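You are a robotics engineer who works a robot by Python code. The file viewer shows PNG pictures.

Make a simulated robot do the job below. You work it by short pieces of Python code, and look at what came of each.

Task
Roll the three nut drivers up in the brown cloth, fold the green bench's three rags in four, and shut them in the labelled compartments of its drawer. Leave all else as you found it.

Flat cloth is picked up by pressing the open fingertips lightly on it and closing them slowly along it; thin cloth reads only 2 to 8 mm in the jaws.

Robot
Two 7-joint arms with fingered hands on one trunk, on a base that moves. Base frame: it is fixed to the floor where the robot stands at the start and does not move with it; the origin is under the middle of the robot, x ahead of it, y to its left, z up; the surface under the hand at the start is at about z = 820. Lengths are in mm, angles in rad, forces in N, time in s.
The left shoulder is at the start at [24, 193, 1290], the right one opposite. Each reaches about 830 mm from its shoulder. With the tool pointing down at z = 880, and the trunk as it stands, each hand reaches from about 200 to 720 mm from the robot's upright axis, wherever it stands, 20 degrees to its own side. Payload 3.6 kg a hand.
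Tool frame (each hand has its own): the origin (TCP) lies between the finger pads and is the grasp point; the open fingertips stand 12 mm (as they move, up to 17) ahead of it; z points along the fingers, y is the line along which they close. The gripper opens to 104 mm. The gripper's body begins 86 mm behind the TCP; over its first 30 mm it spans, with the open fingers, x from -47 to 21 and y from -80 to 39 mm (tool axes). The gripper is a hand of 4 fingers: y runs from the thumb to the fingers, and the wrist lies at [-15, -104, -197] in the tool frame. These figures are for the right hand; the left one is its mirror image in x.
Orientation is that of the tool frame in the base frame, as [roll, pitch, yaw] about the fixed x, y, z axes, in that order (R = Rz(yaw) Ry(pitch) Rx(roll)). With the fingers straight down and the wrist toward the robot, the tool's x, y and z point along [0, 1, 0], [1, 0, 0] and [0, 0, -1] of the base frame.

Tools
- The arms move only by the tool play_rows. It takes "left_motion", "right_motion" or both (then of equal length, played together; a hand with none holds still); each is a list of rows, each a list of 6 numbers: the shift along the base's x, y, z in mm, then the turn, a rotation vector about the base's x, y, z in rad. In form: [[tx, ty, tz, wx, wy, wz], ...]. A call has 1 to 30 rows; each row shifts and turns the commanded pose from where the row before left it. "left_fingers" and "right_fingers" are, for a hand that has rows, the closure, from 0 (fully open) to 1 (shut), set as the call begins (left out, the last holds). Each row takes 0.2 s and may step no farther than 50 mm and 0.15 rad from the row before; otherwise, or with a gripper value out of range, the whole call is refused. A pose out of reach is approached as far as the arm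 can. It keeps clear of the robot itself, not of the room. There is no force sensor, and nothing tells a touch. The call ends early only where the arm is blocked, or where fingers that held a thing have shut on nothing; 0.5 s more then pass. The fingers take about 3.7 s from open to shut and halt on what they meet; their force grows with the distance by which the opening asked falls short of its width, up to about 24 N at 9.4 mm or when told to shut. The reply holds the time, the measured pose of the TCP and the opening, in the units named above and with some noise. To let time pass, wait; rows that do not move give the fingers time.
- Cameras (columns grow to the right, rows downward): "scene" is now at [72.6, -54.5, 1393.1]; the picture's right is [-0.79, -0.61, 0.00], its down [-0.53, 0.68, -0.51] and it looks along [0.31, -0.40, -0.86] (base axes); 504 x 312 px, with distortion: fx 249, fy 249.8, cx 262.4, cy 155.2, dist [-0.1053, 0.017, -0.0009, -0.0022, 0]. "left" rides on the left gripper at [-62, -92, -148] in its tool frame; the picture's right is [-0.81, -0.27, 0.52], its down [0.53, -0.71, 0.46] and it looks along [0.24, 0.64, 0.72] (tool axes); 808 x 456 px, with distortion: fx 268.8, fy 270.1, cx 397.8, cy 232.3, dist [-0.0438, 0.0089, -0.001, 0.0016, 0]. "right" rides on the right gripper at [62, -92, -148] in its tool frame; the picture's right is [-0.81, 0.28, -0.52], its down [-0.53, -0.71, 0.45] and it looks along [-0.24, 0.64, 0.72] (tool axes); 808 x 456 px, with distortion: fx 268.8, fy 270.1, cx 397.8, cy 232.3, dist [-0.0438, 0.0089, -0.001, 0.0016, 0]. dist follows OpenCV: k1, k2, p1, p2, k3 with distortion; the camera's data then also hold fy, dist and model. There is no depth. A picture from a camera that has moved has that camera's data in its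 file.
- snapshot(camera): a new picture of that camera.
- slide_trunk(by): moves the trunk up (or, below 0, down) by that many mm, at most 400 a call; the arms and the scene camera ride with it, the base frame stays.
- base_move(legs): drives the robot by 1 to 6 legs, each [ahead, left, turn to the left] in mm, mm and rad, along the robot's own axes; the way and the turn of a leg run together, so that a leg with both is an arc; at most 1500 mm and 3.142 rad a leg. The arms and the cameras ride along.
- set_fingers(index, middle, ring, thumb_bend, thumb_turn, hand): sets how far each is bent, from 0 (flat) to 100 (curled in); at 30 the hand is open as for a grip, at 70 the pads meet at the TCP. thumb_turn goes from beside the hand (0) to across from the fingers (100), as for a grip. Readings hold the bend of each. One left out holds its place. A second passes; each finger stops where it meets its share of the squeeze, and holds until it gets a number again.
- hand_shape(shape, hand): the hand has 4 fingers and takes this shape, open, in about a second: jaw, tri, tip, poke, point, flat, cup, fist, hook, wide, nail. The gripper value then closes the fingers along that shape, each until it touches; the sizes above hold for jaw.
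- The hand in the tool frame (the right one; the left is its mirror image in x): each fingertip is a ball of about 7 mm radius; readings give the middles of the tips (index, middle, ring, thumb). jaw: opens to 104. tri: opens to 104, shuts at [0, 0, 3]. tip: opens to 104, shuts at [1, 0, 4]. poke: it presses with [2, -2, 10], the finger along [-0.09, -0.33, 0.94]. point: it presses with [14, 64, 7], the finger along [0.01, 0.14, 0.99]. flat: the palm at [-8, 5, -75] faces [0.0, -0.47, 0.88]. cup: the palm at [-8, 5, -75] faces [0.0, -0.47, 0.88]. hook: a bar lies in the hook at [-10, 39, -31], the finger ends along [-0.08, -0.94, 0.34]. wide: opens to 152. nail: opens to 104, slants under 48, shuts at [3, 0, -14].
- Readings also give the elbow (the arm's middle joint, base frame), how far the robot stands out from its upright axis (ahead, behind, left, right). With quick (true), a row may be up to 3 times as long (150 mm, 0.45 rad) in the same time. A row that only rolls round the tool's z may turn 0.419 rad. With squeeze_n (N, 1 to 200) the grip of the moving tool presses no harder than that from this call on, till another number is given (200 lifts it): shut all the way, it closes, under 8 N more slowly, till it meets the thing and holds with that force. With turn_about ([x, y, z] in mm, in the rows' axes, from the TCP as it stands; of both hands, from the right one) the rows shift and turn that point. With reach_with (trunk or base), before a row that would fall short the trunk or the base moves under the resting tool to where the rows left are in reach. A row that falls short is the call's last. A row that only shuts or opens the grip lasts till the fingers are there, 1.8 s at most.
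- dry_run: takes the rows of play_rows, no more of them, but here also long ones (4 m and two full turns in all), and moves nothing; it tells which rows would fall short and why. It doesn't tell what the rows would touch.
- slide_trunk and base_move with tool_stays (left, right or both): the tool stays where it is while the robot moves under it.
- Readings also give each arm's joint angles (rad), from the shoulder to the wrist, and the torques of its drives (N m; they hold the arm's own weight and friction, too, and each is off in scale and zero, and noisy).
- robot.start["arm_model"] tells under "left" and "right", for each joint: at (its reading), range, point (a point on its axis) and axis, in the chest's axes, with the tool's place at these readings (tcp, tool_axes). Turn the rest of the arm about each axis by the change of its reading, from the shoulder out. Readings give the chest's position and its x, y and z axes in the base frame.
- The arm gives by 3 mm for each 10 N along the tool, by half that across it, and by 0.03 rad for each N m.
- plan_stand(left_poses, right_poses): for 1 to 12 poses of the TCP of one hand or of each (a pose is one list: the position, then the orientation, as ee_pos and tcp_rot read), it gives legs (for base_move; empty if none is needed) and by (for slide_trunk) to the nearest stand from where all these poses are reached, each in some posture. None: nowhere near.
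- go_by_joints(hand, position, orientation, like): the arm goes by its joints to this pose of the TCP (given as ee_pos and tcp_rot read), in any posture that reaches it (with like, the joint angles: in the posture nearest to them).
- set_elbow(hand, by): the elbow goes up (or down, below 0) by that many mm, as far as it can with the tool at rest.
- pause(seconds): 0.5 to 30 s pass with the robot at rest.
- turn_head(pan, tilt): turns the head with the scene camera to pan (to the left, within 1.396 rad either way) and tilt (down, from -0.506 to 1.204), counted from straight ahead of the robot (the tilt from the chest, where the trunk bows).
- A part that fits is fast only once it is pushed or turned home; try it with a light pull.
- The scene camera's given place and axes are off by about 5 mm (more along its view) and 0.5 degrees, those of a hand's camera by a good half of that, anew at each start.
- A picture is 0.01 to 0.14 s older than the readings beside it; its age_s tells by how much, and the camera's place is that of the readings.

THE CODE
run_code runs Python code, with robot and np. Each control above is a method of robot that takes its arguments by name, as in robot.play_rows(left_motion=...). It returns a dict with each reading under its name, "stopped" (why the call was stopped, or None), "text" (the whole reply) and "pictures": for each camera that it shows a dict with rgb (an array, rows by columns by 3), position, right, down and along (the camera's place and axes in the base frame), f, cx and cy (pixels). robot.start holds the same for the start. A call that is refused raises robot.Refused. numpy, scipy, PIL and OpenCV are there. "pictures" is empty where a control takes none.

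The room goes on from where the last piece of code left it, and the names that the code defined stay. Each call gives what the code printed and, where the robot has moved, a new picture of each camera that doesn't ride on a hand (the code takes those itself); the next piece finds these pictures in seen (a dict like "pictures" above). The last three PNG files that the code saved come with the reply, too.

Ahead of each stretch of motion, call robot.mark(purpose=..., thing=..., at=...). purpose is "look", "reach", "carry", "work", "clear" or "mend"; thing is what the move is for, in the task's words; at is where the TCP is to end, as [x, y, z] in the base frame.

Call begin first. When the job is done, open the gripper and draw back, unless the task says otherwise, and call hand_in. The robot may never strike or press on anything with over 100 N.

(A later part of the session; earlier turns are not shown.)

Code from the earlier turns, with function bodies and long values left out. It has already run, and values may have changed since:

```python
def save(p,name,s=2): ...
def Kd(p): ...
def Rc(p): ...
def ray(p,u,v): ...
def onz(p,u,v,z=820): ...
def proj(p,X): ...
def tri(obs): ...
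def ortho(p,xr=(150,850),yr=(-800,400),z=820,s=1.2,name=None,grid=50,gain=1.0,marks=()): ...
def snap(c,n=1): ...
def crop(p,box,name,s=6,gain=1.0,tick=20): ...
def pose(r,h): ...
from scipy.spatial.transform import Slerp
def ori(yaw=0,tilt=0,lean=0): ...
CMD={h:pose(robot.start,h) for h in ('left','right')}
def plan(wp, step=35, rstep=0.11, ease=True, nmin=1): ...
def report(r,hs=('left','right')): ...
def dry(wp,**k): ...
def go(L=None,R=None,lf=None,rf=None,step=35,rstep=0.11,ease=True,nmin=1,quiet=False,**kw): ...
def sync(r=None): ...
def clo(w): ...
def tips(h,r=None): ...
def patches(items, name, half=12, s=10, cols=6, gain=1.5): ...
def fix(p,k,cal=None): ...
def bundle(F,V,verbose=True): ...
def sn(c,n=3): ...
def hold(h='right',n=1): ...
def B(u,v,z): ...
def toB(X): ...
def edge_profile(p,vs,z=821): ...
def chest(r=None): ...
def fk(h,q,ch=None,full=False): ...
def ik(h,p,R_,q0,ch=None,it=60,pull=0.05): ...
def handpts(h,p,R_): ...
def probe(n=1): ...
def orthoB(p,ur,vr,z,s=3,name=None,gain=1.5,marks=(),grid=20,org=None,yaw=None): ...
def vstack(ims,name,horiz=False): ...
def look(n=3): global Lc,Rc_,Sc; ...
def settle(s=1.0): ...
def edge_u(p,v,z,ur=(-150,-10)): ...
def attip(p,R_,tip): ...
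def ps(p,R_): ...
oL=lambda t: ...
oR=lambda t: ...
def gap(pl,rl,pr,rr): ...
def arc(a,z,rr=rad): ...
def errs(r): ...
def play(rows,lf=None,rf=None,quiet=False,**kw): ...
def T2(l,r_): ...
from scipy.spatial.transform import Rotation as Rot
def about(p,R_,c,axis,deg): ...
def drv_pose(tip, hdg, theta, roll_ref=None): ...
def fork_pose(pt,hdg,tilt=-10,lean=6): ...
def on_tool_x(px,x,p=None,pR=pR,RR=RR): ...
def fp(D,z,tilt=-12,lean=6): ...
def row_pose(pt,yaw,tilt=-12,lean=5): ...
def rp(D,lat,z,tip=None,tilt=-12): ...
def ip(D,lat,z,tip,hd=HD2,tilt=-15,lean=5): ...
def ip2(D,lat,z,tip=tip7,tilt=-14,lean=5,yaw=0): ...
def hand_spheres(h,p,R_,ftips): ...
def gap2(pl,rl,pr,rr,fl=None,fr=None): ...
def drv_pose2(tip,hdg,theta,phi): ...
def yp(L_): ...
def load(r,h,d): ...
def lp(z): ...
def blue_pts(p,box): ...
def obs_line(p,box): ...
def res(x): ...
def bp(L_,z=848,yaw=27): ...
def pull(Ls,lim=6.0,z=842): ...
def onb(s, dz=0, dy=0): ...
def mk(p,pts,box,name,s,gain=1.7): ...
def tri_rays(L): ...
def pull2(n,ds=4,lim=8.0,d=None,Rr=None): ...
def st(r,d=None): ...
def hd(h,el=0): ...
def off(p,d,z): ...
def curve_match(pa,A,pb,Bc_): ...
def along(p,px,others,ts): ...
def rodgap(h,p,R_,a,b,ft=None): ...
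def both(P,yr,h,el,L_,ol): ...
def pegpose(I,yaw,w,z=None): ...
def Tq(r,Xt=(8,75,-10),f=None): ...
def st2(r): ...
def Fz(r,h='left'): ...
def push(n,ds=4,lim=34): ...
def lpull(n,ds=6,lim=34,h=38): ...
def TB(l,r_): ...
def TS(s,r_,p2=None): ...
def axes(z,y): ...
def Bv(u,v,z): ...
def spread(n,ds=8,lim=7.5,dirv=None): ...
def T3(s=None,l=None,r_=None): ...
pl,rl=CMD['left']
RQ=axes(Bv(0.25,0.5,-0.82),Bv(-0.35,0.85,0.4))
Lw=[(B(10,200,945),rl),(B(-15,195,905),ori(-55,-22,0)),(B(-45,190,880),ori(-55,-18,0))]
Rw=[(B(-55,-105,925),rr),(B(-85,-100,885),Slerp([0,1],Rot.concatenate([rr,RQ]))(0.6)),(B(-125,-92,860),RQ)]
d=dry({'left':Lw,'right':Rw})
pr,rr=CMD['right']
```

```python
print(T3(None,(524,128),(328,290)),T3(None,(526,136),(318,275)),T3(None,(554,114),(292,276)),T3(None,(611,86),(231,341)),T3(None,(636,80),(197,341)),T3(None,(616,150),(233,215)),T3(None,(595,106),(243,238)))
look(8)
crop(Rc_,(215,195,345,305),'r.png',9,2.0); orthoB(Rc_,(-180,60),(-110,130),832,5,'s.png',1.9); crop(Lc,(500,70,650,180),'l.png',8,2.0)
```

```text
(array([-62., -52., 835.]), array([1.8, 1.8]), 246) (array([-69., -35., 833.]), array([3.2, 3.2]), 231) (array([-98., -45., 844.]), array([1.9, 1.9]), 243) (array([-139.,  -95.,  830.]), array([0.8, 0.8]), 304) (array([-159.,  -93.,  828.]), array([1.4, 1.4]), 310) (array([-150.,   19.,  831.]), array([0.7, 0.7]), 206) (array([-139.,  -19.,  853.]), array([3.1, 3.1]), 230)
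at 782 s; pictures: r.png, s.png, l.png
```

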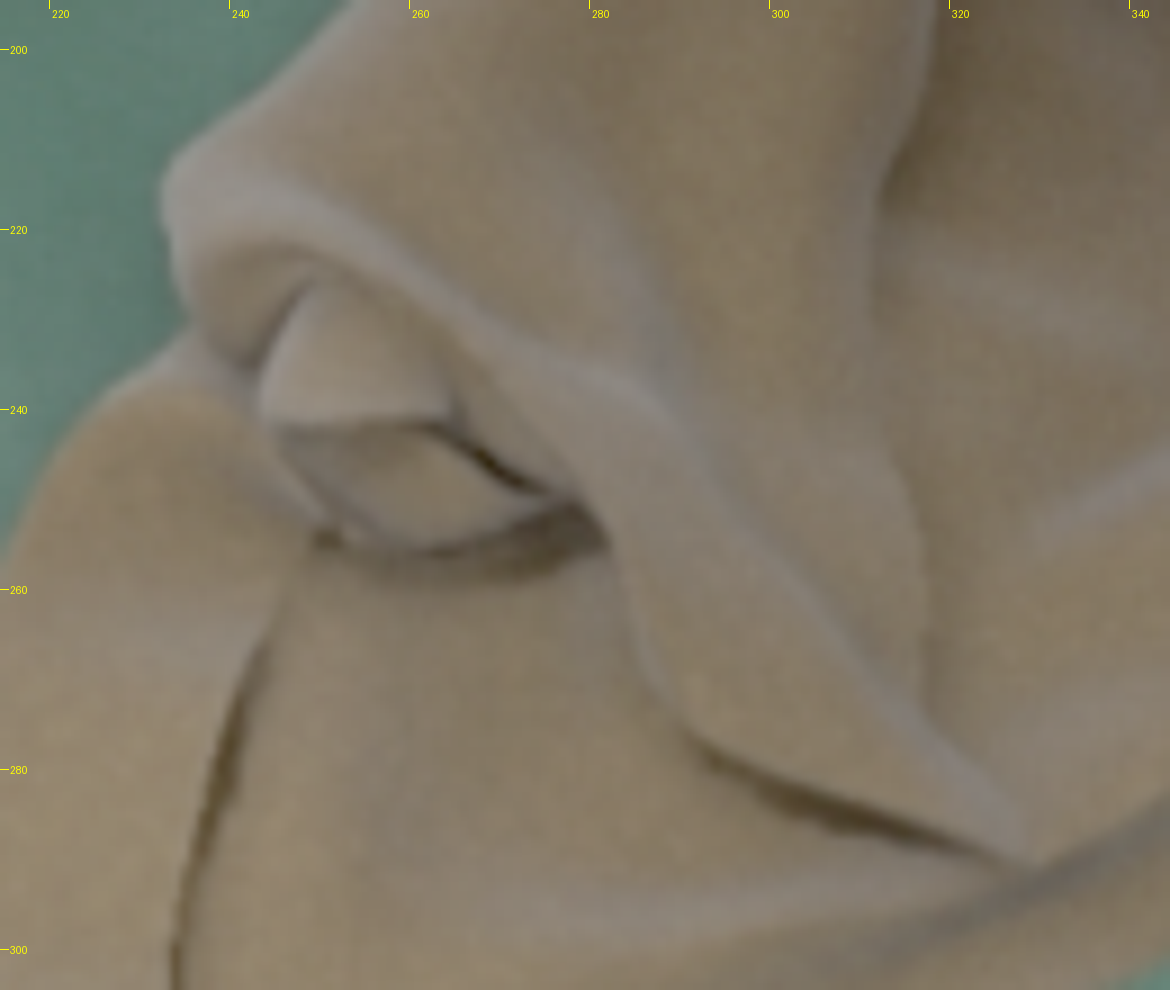

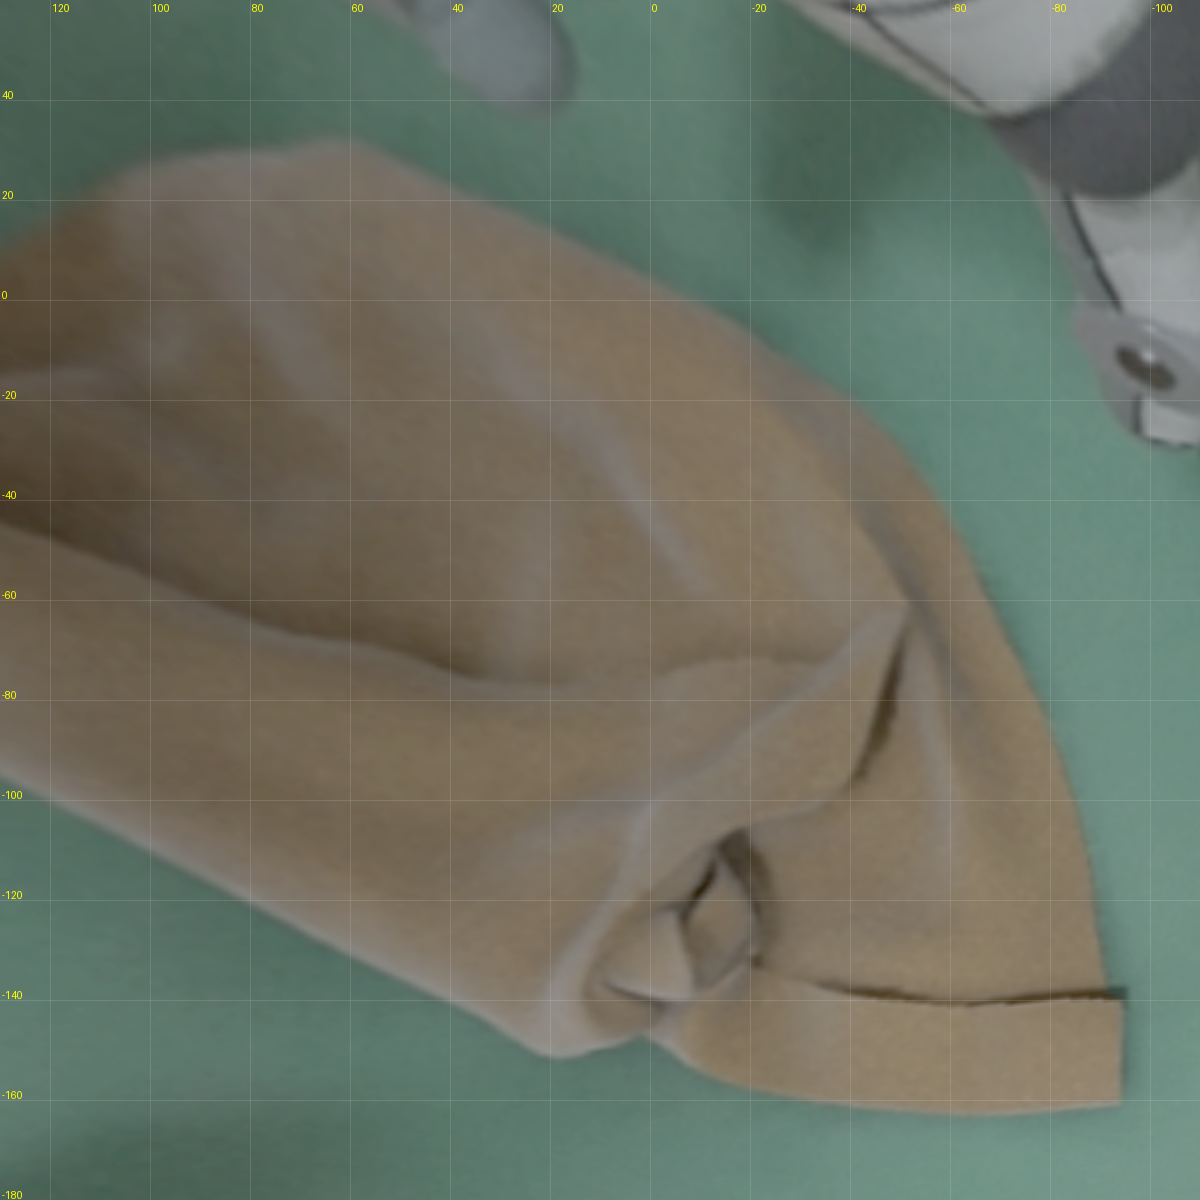

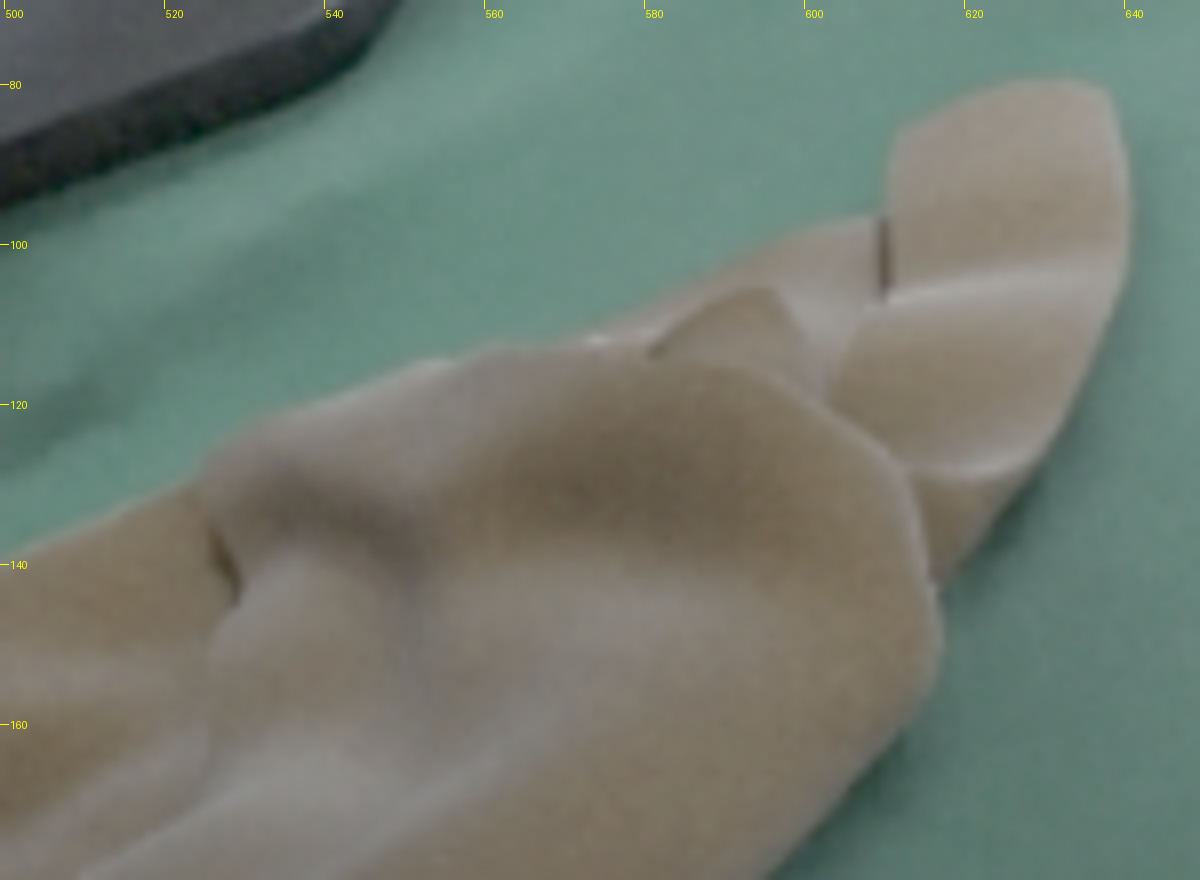

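```python
K=B(-85,-32,839); RK=ori(42,0,0)
r=go(R=[(K+[0,0,25],RK),(K,RK)],step=[25,10],rf=clo(48),quiet=True)
look(3); crop(Rc_,(300,170,500,370),'r0.png',4,1.9); crop(Lc,(480,30,660,190),'l0.png',5,1.9)
r=play(hold('right',1),rf=1.0,squeeze_n=200,quiet=True); r=play(hold('right',2),quiet=True); print(r['right_bend'],r['right_gripper_width'])
robot.mark(purpose='work',thing='brown cloth',at=B(-80,-35,885).tolist())
r=go(R=[(B(-80,-30,885),ori(42,-5,0))],step=16)
look(3); crop(Rc_,(260,120,520,400),'r.png',4,1.9); crop(Lc,(440,0,700,220),'l.png',4,1.9)
```

```text
[70.0, 72.0, 72.0, 70.0, 100.0] 0.0
right pos [405.7 -33.3 885.5] err [ 1.  -1.1  0.5] rerr [-0.4  0.5  0.2] w 0.0 bend [70.0, 72.0, 72.0, 70.0, 100.0] elbow [134.0, -338.0, 1046.0]
["right joints allow a turn about the tool's z of: [2.094, -3.316]"]
at 788 s; pictures: scene, l0.png, r.png, l.png
```

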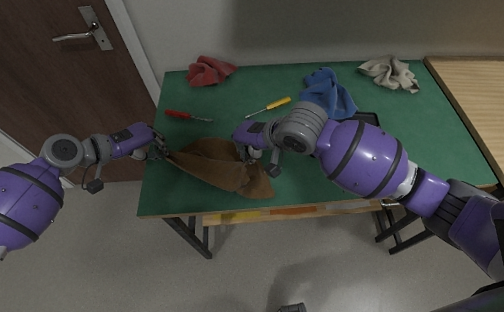

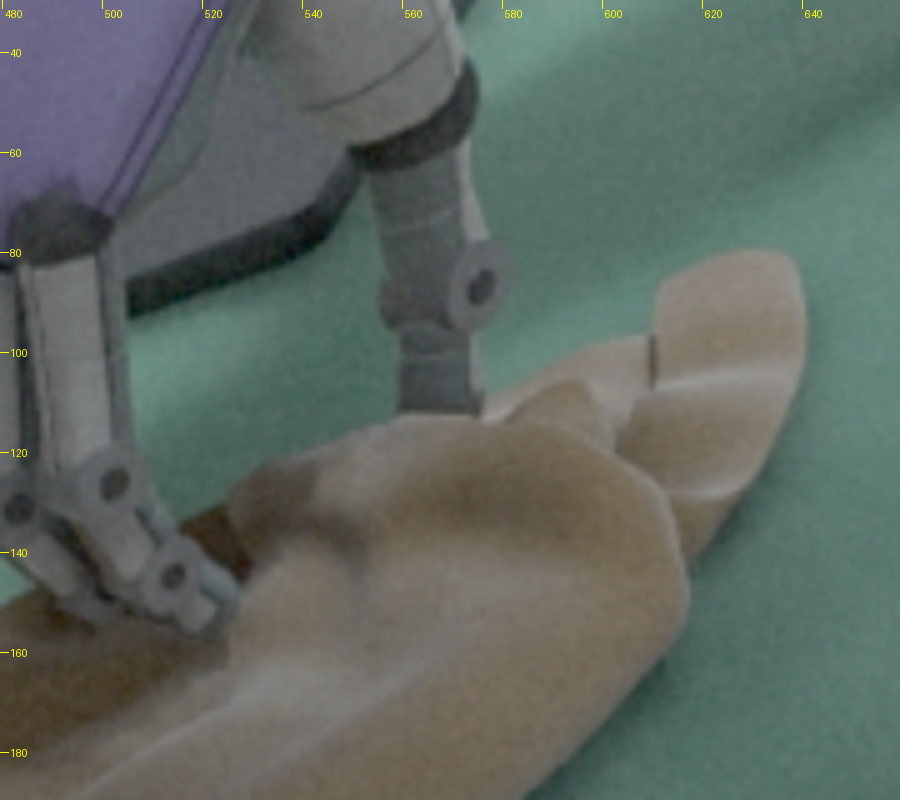

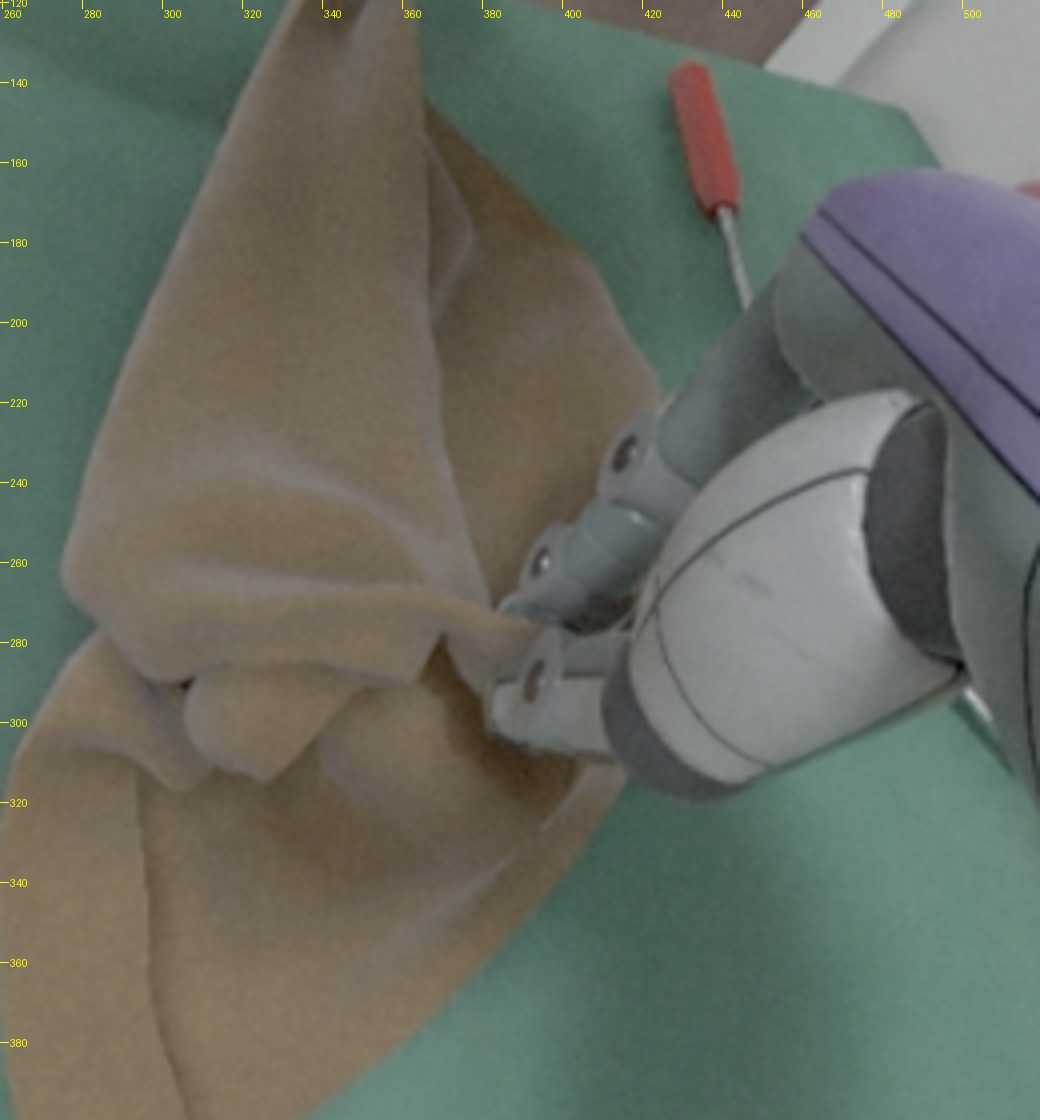

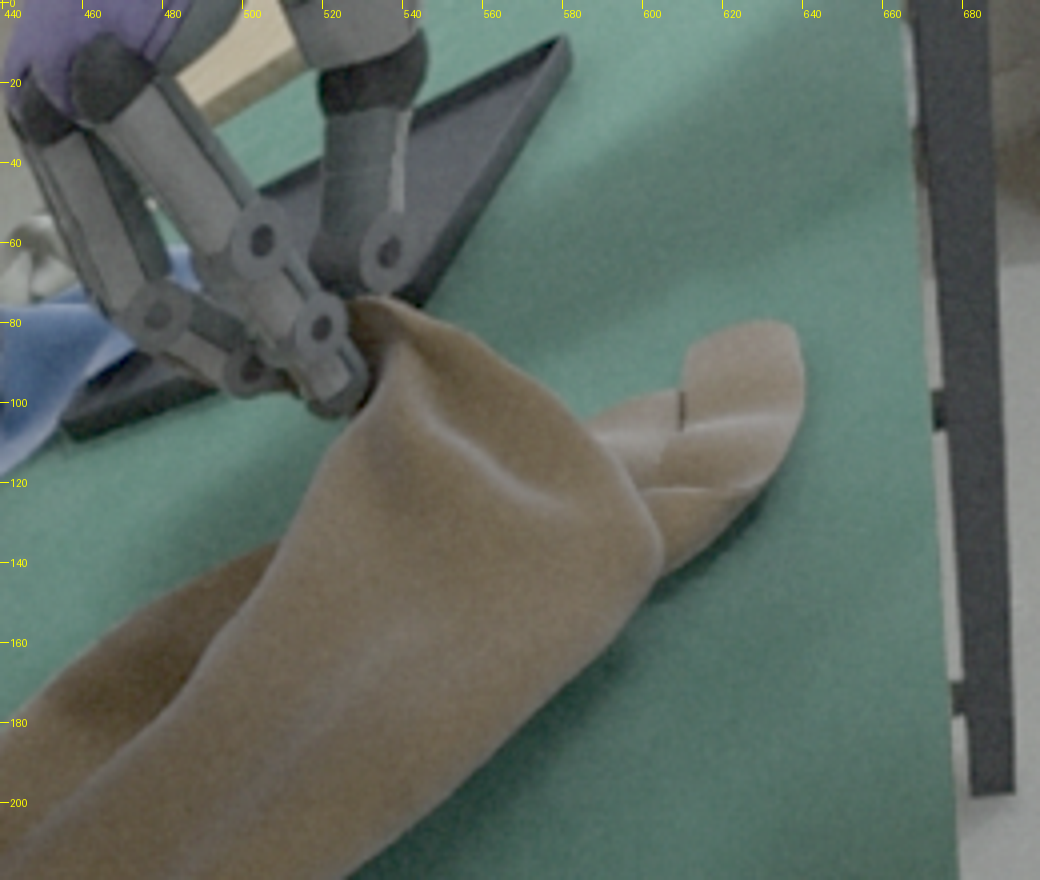

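```python
Lw=[(B(-75,165,1000),ori(-50,-22,0)),(B(-150,135,1100),ori(-45,-22,0))]
Rw=[(B(-90,-52,1000),ori(42,-18,0)),(B(-150,-82,1100),ori(42,-22,0))]
print(np.linalg.norm(CMD['left'][0]-CMD['right'][0]),[ (round(np.linalg.norm(a[0]-b[0])),gap2(a[0],a[1],b[0],b[1])) for a,b in zip(Lw,Rw)])
d=dry({'left':Lw,'right':Rw})
d=dry({'left':Lw+[(B(-190,135,1085),ori(-45,-18,0))],'right':Rw+[(B(-190,-82,1085),ori(42,-18,0))]})
```

```text
222.82279955157193 [(218, (np.float64(177.1), 1, 1)), (217, (np.float64(177.6), 1, 1))]
dry 9 right hand would fall short: row 8, 9 (row 8: joint 4 at its end (1 is at the shoulder); short by 15.0 mm and 0.0 rad; the last pose is in reach with the trunk moved by -250.0 mm; with reach_with the robot looks for a place from which the rows are in reach)
left fingertips at the last pose, as now bent (base frame): [[357.0, 130.0, 1098.0], [366.0, 145.0, 1096.0], [375.0, 161.0, 1099.0], [350.0, 142.0, 1095.0]]
right fingertips at the last pose, as now bent (base frame): [[328.0, -69.0, 1097.0], [337.0, -86.0, 1096.0], [349.0, -97.0, 1099.0], [325.0, -80.0, 1095.0]]
dry 10 left hand would fall short: row 10 (row 10: joint 4 at its end (1 is at the shoulder); short by 20.0 mm and 0.035 rad; the last pose is in reach with the trunk moved by -250.0 mm; with reach_with the robot looks for a place from which the rows are in reach)
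right hand would fall short: row 8, 9, 10 (row 8: joint 4 at its end (1 is at the shoulder); short by 22.0 mm and 0.017 rad; the last pose is in reach with the trunk moved by -500.0 mm; with reach_with the robot looks for a place from which the rows are in reach)
left fingertips at the last pose, as now bent (base frame): [[317.0, 135.0, 1082.0], [326.0, 151.0, 1081.0], [335.0, 166.0, 1084.0], [310.0, 148.0, 1080.0]]
right fingertips at the last pose, as now bent (base frame): [[289.0, -64.0, 1082.0], [297.0, -81.0, 1082.0], [309.0, -92.0, 1084.0], [285.0, -75.0, 1080.0]]
at 788 s; pictures: scene
```

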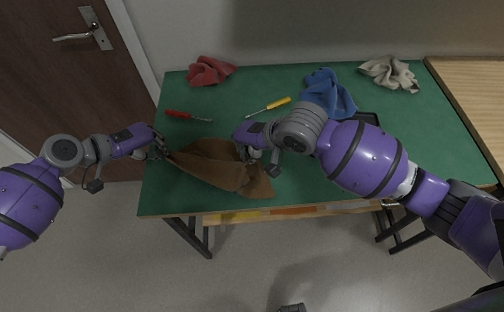

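```python
LU=ori(-70,-40,0); RU=ori(64,-40,0)
Lw=[(B(-70,165,1000),ori(-58,-28,0)),(B(-130,137,1110),ori(-66,-38,0))]
Rw=[(B(-85,-52,1000),ori(52,-22,0)),(B(-130,-80,1110),ori(60,-38,0))]
d=dry({'left':Lw+[(B(-195,137,1095),LU)],'right':Rw+[(B(-195,-80,1095),RU)]})
print([ (round(np.linalg.norm(a[0]-b[0])),gap2(a[0],a[1],b[0],b[1])) for a,b in zip(Lw,Rw)], gap2(B(-195,137,1095),LU,B(-195,-80,1095),RU))
if 'every row' in d['text']:
    robot.mark(purpose='work',thing='brown cloth',at=Rw[-1][0].tolist())
    r=go(L=Lw,R=Rw,step=15,rstep=0.07)
    look(2); save(Rc_,'r.png',2); crop(Sc,(100,40,380,280),'s.png',4,1.6); save(Lc,'l.png',2)
```

```text
dry 11 every row is in reach
left fingertips at the last pose, as now bent (base frame): [[308.0, 138.0, 1096.0], [322.0, 147.0, 1093.0], [337.0, 158.0, 1094.0], [307.0, 150.0, 1088.0]]
right fingertips at the last pose, as now bent (base frame): [[282.0, -62.0, 1094.0], [296.0, -74.0, 1091.0], [311.0, -80.0, 1095.0], [283.0, -72.0, 1088.0]]
[(218, (np.float64(179.4), 1, 1)), (217, (np.float64(184.9), 0, 0))] (np.float64(185.2), 0, 0)
left pos [ 375.3  140.6 1108.5] err [-1.1  0.8 -1.5] rerr [ 0.5 -0.2  0.3] w 0.0 bend [66.0, 71.0, 71.0, 71.0, 100.0] elbow [56.0, 478.0, 1172.0]
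right pos [ 350.5  -77.2 1111.4] err [ 1.7 -1.8  1.4] rerr [-0.3  0.1  0.2] w 0.0 bend [70.0, 72.0, 72.0, 70.0, 100.0] elbow [69.0, -474.0, 1171.0]
["left joints allow a turn about the tool's z of: [2.967, -0.349]", "right joints allow a turn about the tool's z of: [0.0, 0.0]"]
at 794 s; pictures: scene, r.png, s.png, l.png
```

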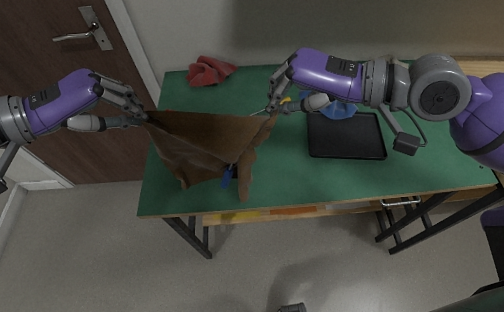

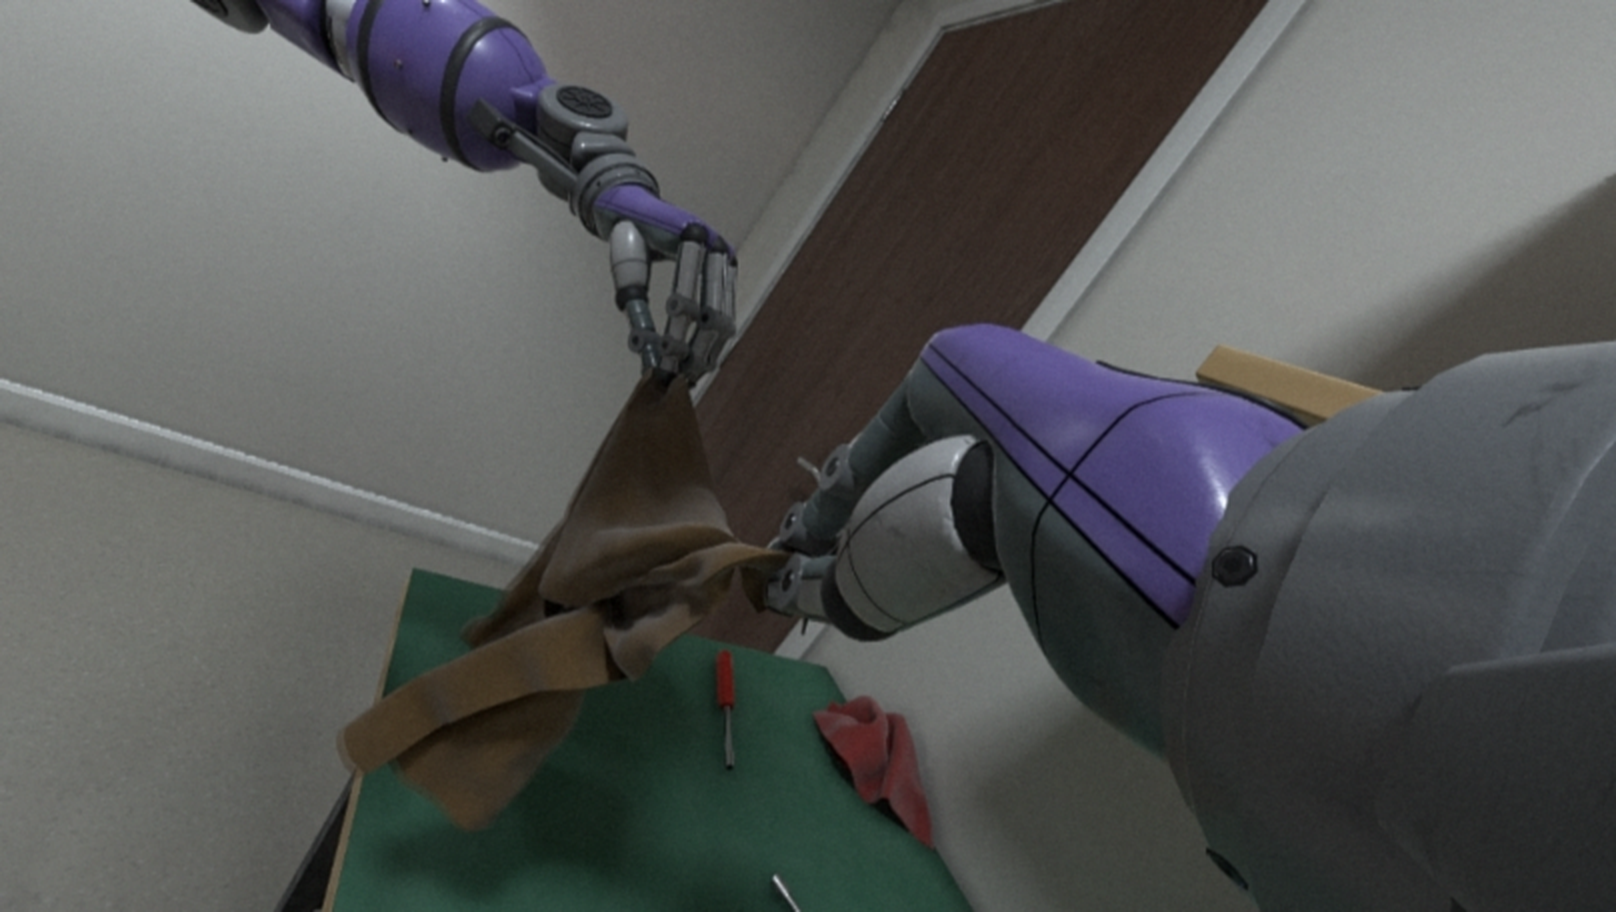

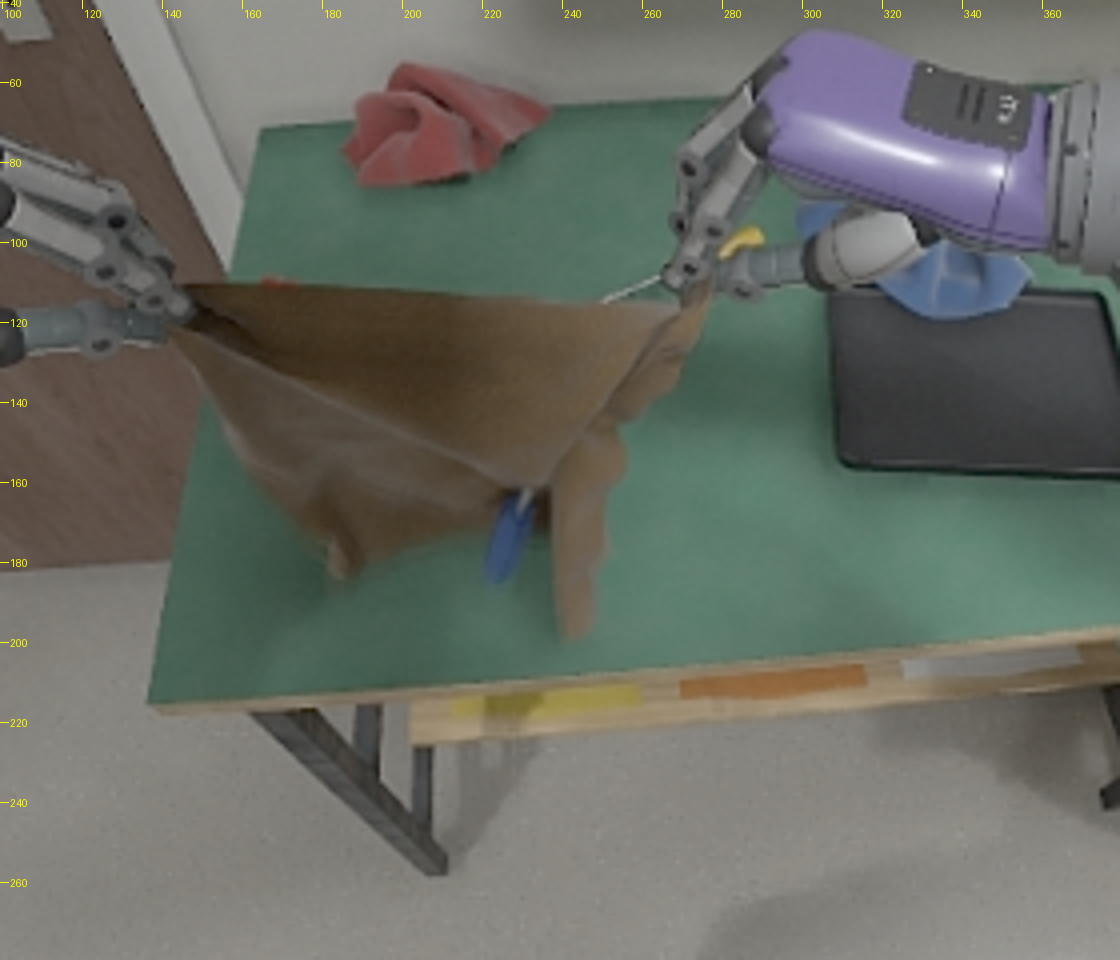

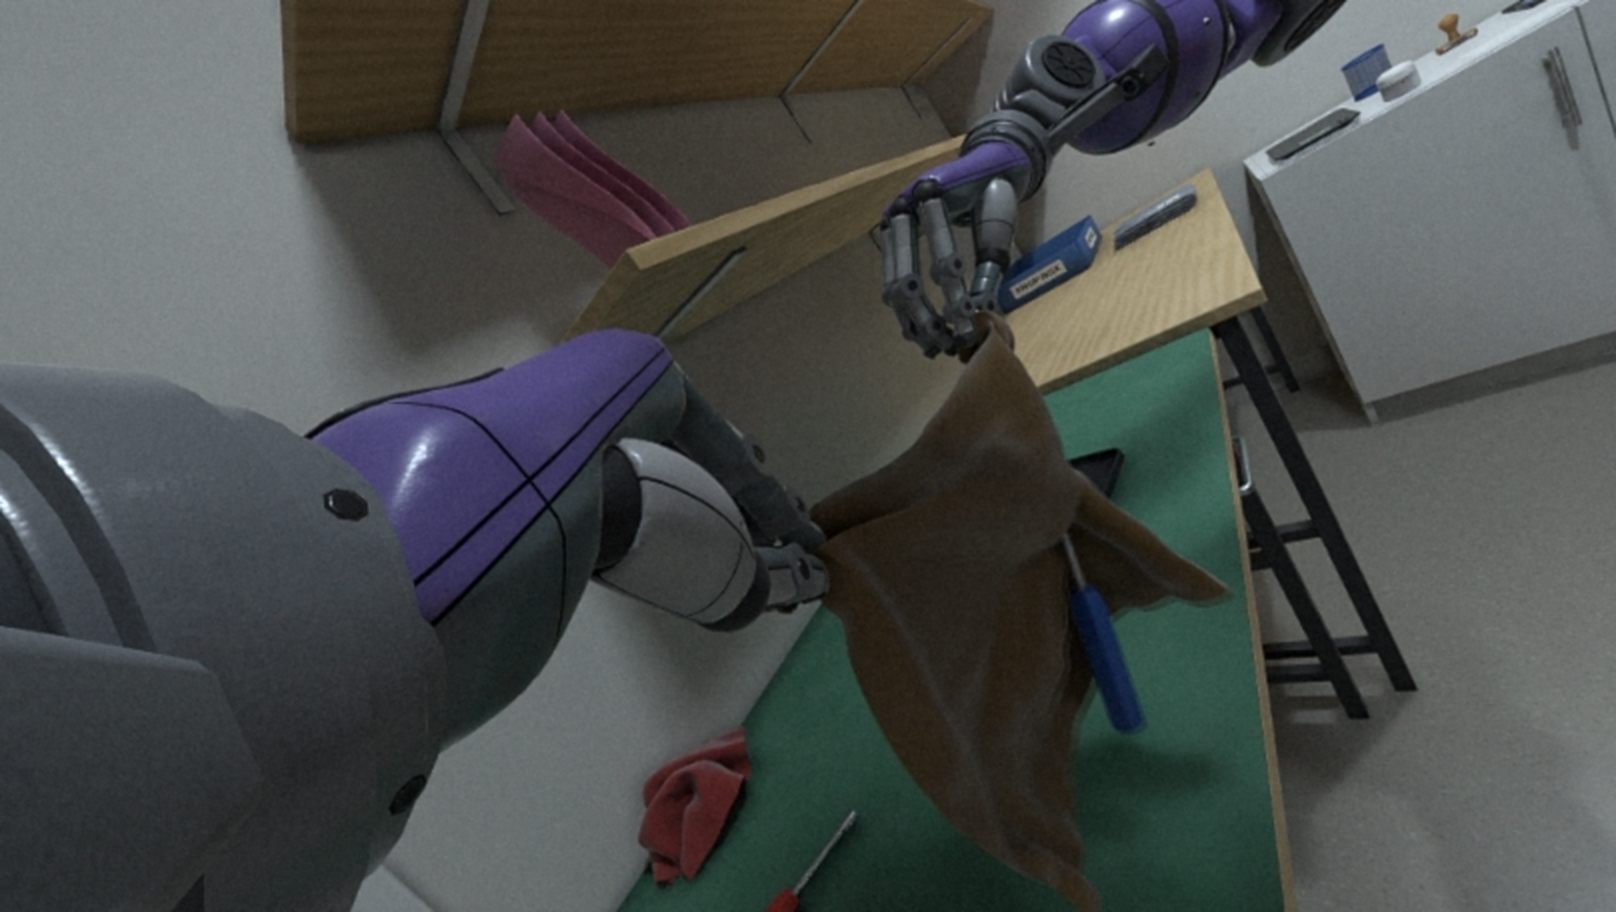

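```python
Lw=[(B(-178,137,1085),LU),(B(-160,137,1040),ori(-66,-36,0)),(B(-60,137,935),ori(-55,-28,0)),(B(30,138,865),ori(-48,-20,0)),(B(70,139,843),ori(-45,-15,0))]
Rw=[(B(-178,-80,1085),RU),(B(-160,-80,1040),ori(60,-36,0)),(B(-60,-80,935),ori(45,-28,0)),(B(30,-81,865),ori(34,-20,0)),(B(70,-82,843),ori(30,-15,0))]
d=dry({'left':Lw,'right':Rw})
if 'every row' in d['text']:
    robot.mark(purpose='work',thing='brown cloth',at=Rw[-1][0].tolist())
    r=go(L=Lw,R=Rw,step=[12,14,20,20,14],rstep=0.07)
    look(4); save(Rc_,'r.png',2); orthoB(Sc,(-220,180),(-200,260),825,2.5,'s.png',1.5); save(Lc,'l.png',2)
```

```text
dry 14 every row is in reach
left fingertips at the last pose, as now bent (base frame): [[575.0, 106.0, 840.0], [584.0, 121.0, 839.0], [594.0, 137.0, 842.0], [569.0, 118.0, 838.0]]
right fingertips at the last pose, as now bent (base frame): [[547.0, -98.0, 840.0], [552.0, -116.0, 840.0], [563.0, -129.0, 843.0], [542.0, -107.0, 839.0]]
left pos [574.  117.7 842. ] err [-1.   1.3 -1. ] rerr [ 0.2 -0.4  0.2] w 0.0 bend [66.0, 71.0, 71.0, 70.0, 100.0] elbow [206.0, 307.0, 1081.1]
right pos [ 548.2 -103.7  844.1] err [ 1.3 -0.9  1.1] rerr [0.1 0.2 0.4] w 0.0 bend [70.0, 72.0, 72.0, 71.0, 100.0] elbow [161.0, -305.9, 1044.0]
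["left joints allow a turn about the tool's z of: [0.524, 0.0]", "right joints allow a turn about the tool's z of: [1.92, -1.222]"]
at 804 s; pictures: scene, r.png, s.png, l.png
```

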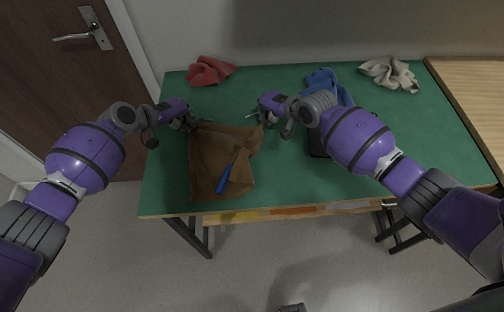

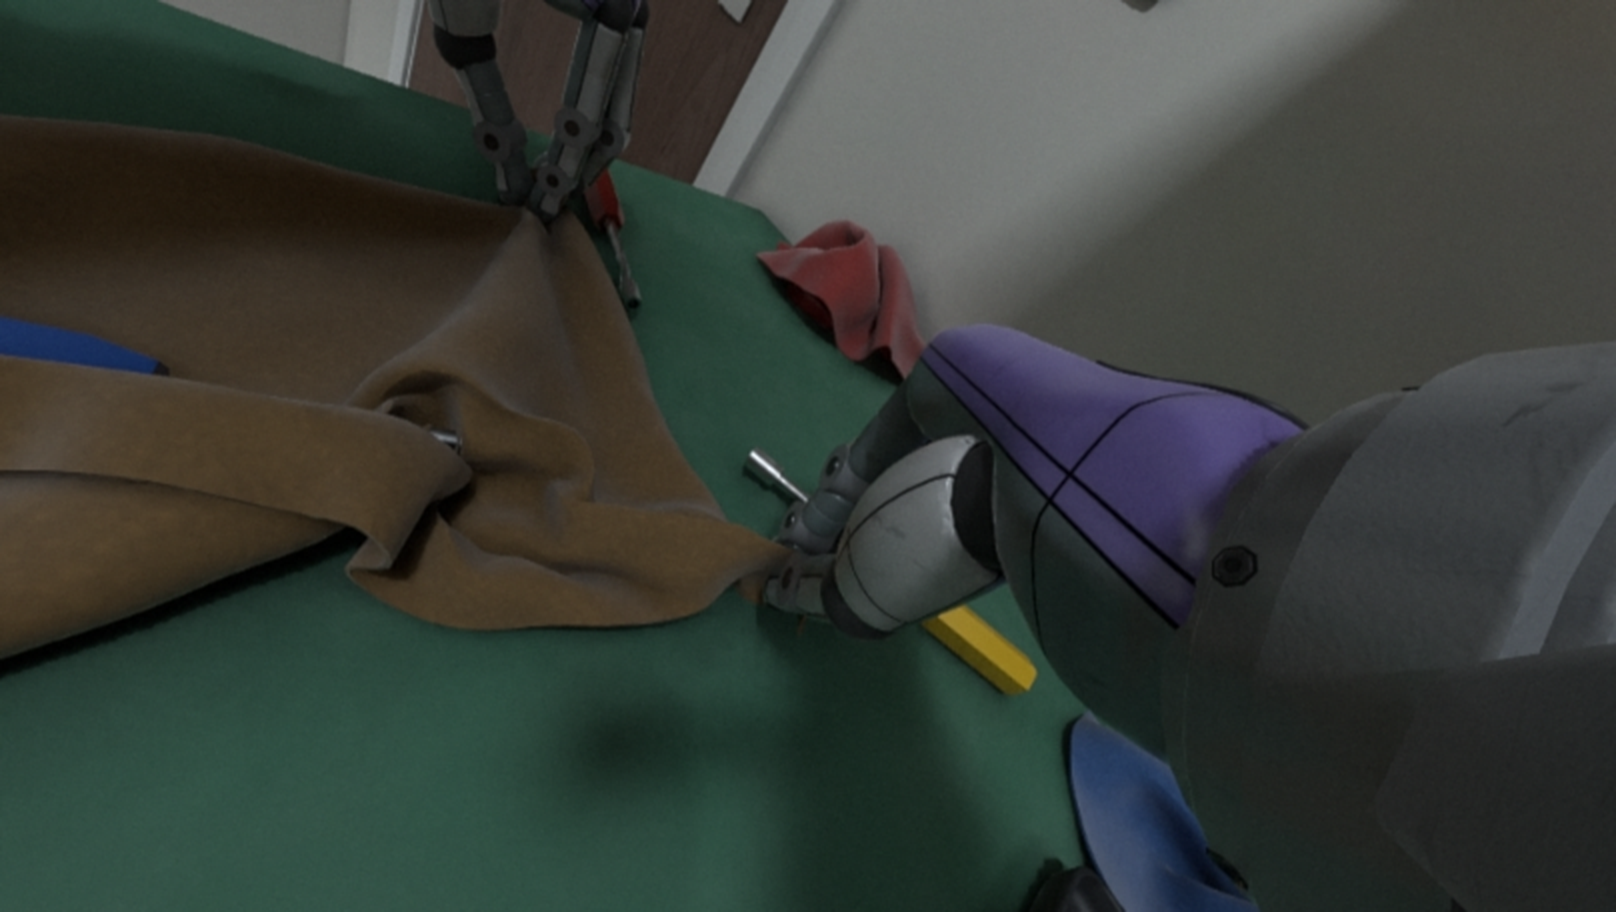

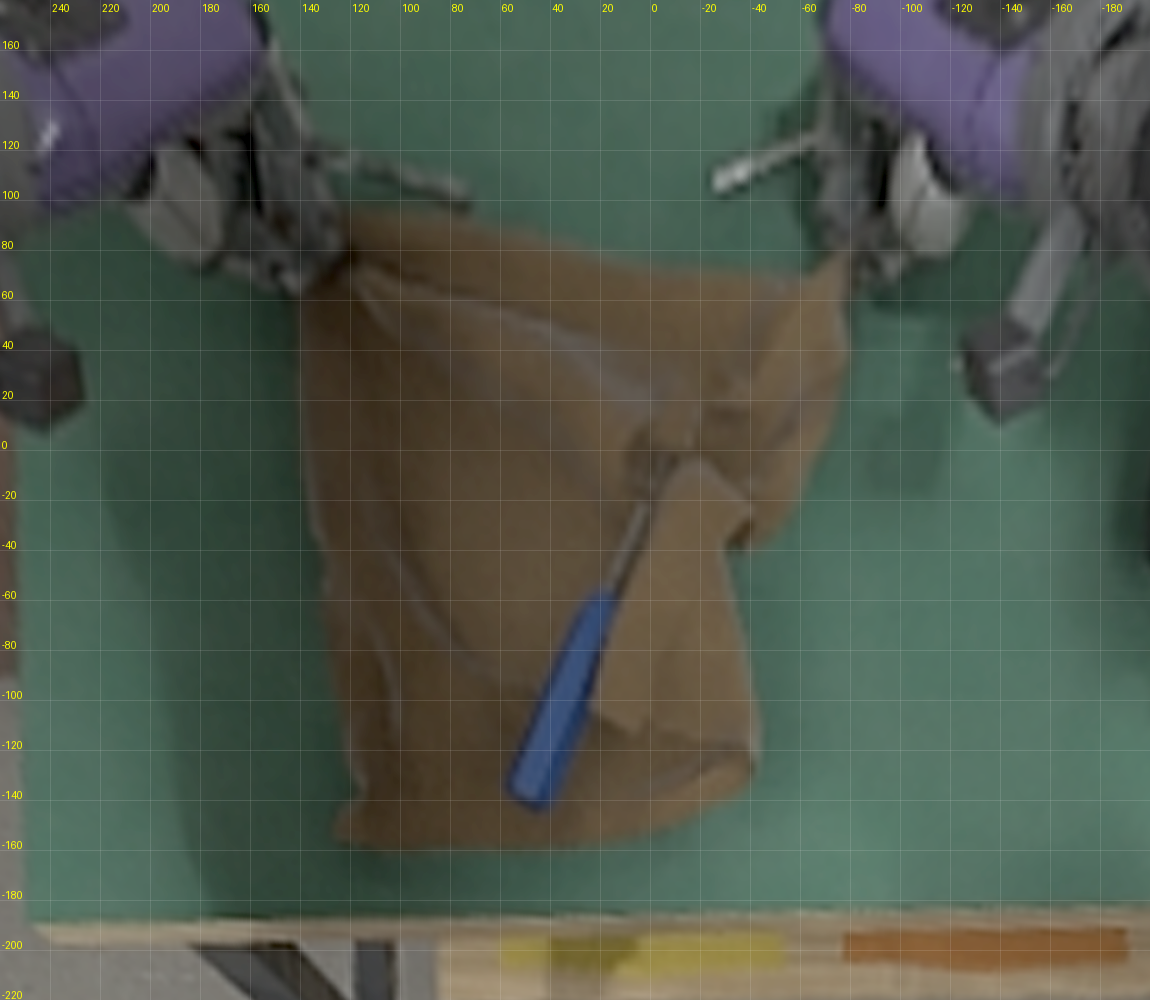

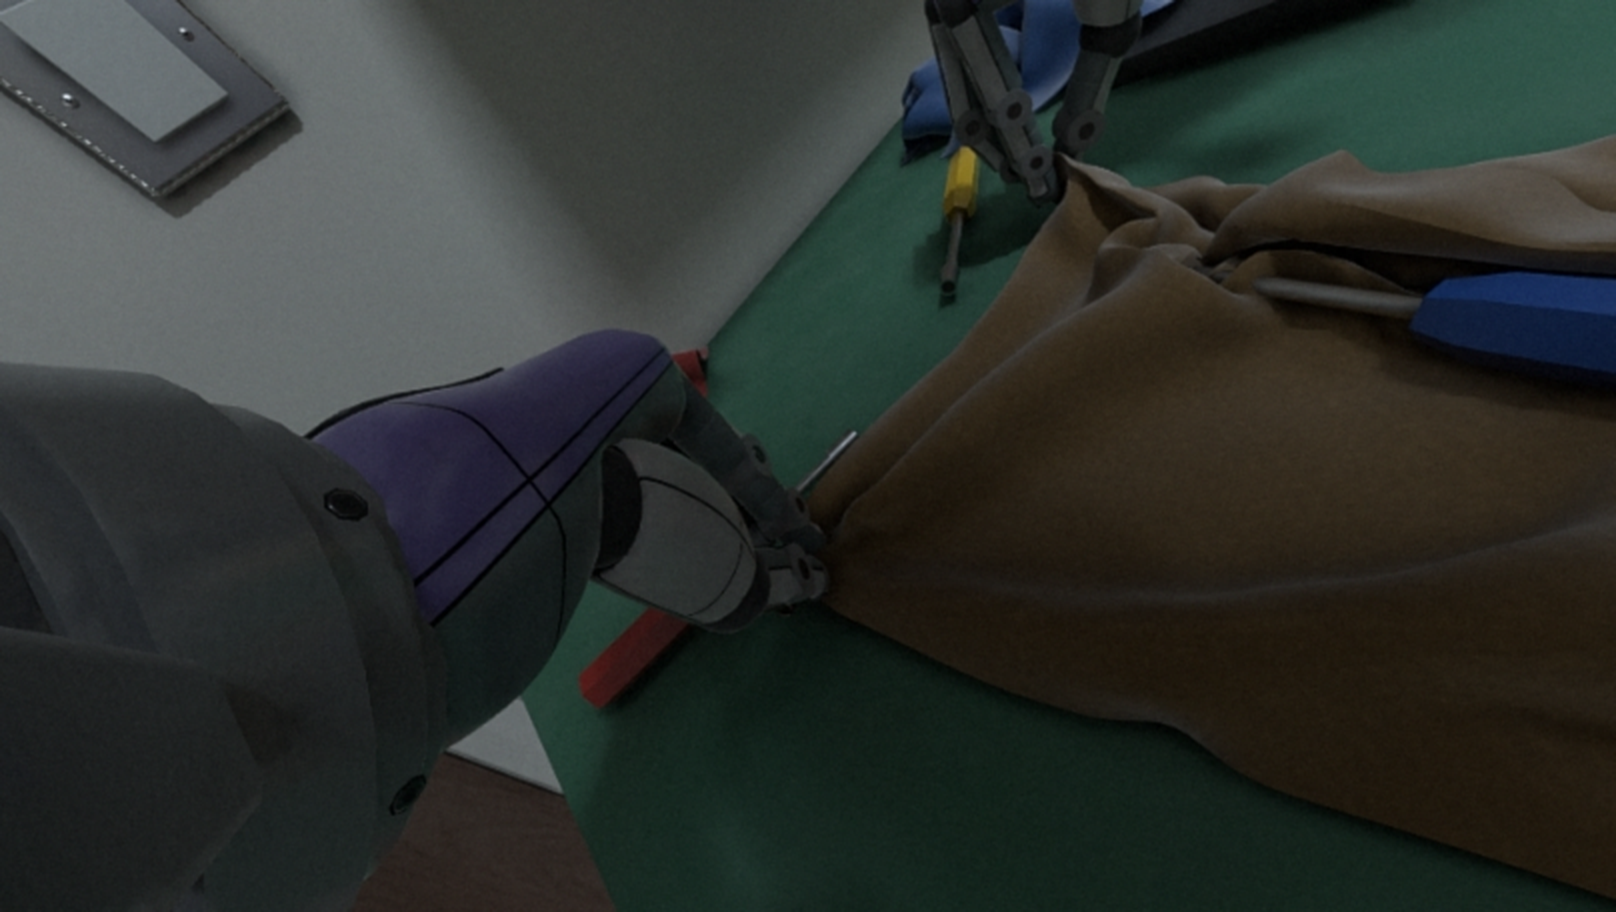

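```python
pr,rr=CMD['right']
robot.mark(purpose='reach',thing='folded-over corner of the brown cloth',at=B(-98,0,842).tolist())
r=go(R=[(pr+Bv(0,0,6),rr)],step=2,rf=clo(52),quiet=True,ease=False)
r=go(R=[(pr+Bv(0,-12,42),rr),(B(-20,-70,915),ori(25,-8,0)),(B(-90,-35,905),ori(20,0,0))],step=28,rstep=0.12)
print(gap2(*CMD['left'],*CMD['right']))
look(5); crop(Rc_,(180,100,620,420),'r.png',3,1.9); orthoB(Rc_,(-180,100),(-140,160),830,4,'s.png',1.9); crop(Lc,(480,20,808,260),'l.png',4,1.9)
```

```text
right pos [395.1 -37.1 905.8] err [ 0.9 -1.2  0.8] rerr [0.1 0.1 0. ] w 52.1 bend [50.0, 50.0, 50.0, 50.0, 100.0] elbow [112.0, -285.0, 1012.0]
["right joints allow a turn about the tool's z of: [1.396, -3.665]"]
(np.float64(146.8), 28, 2)
at 808 s; pictures: scene, r.png, s.png, l.png
```

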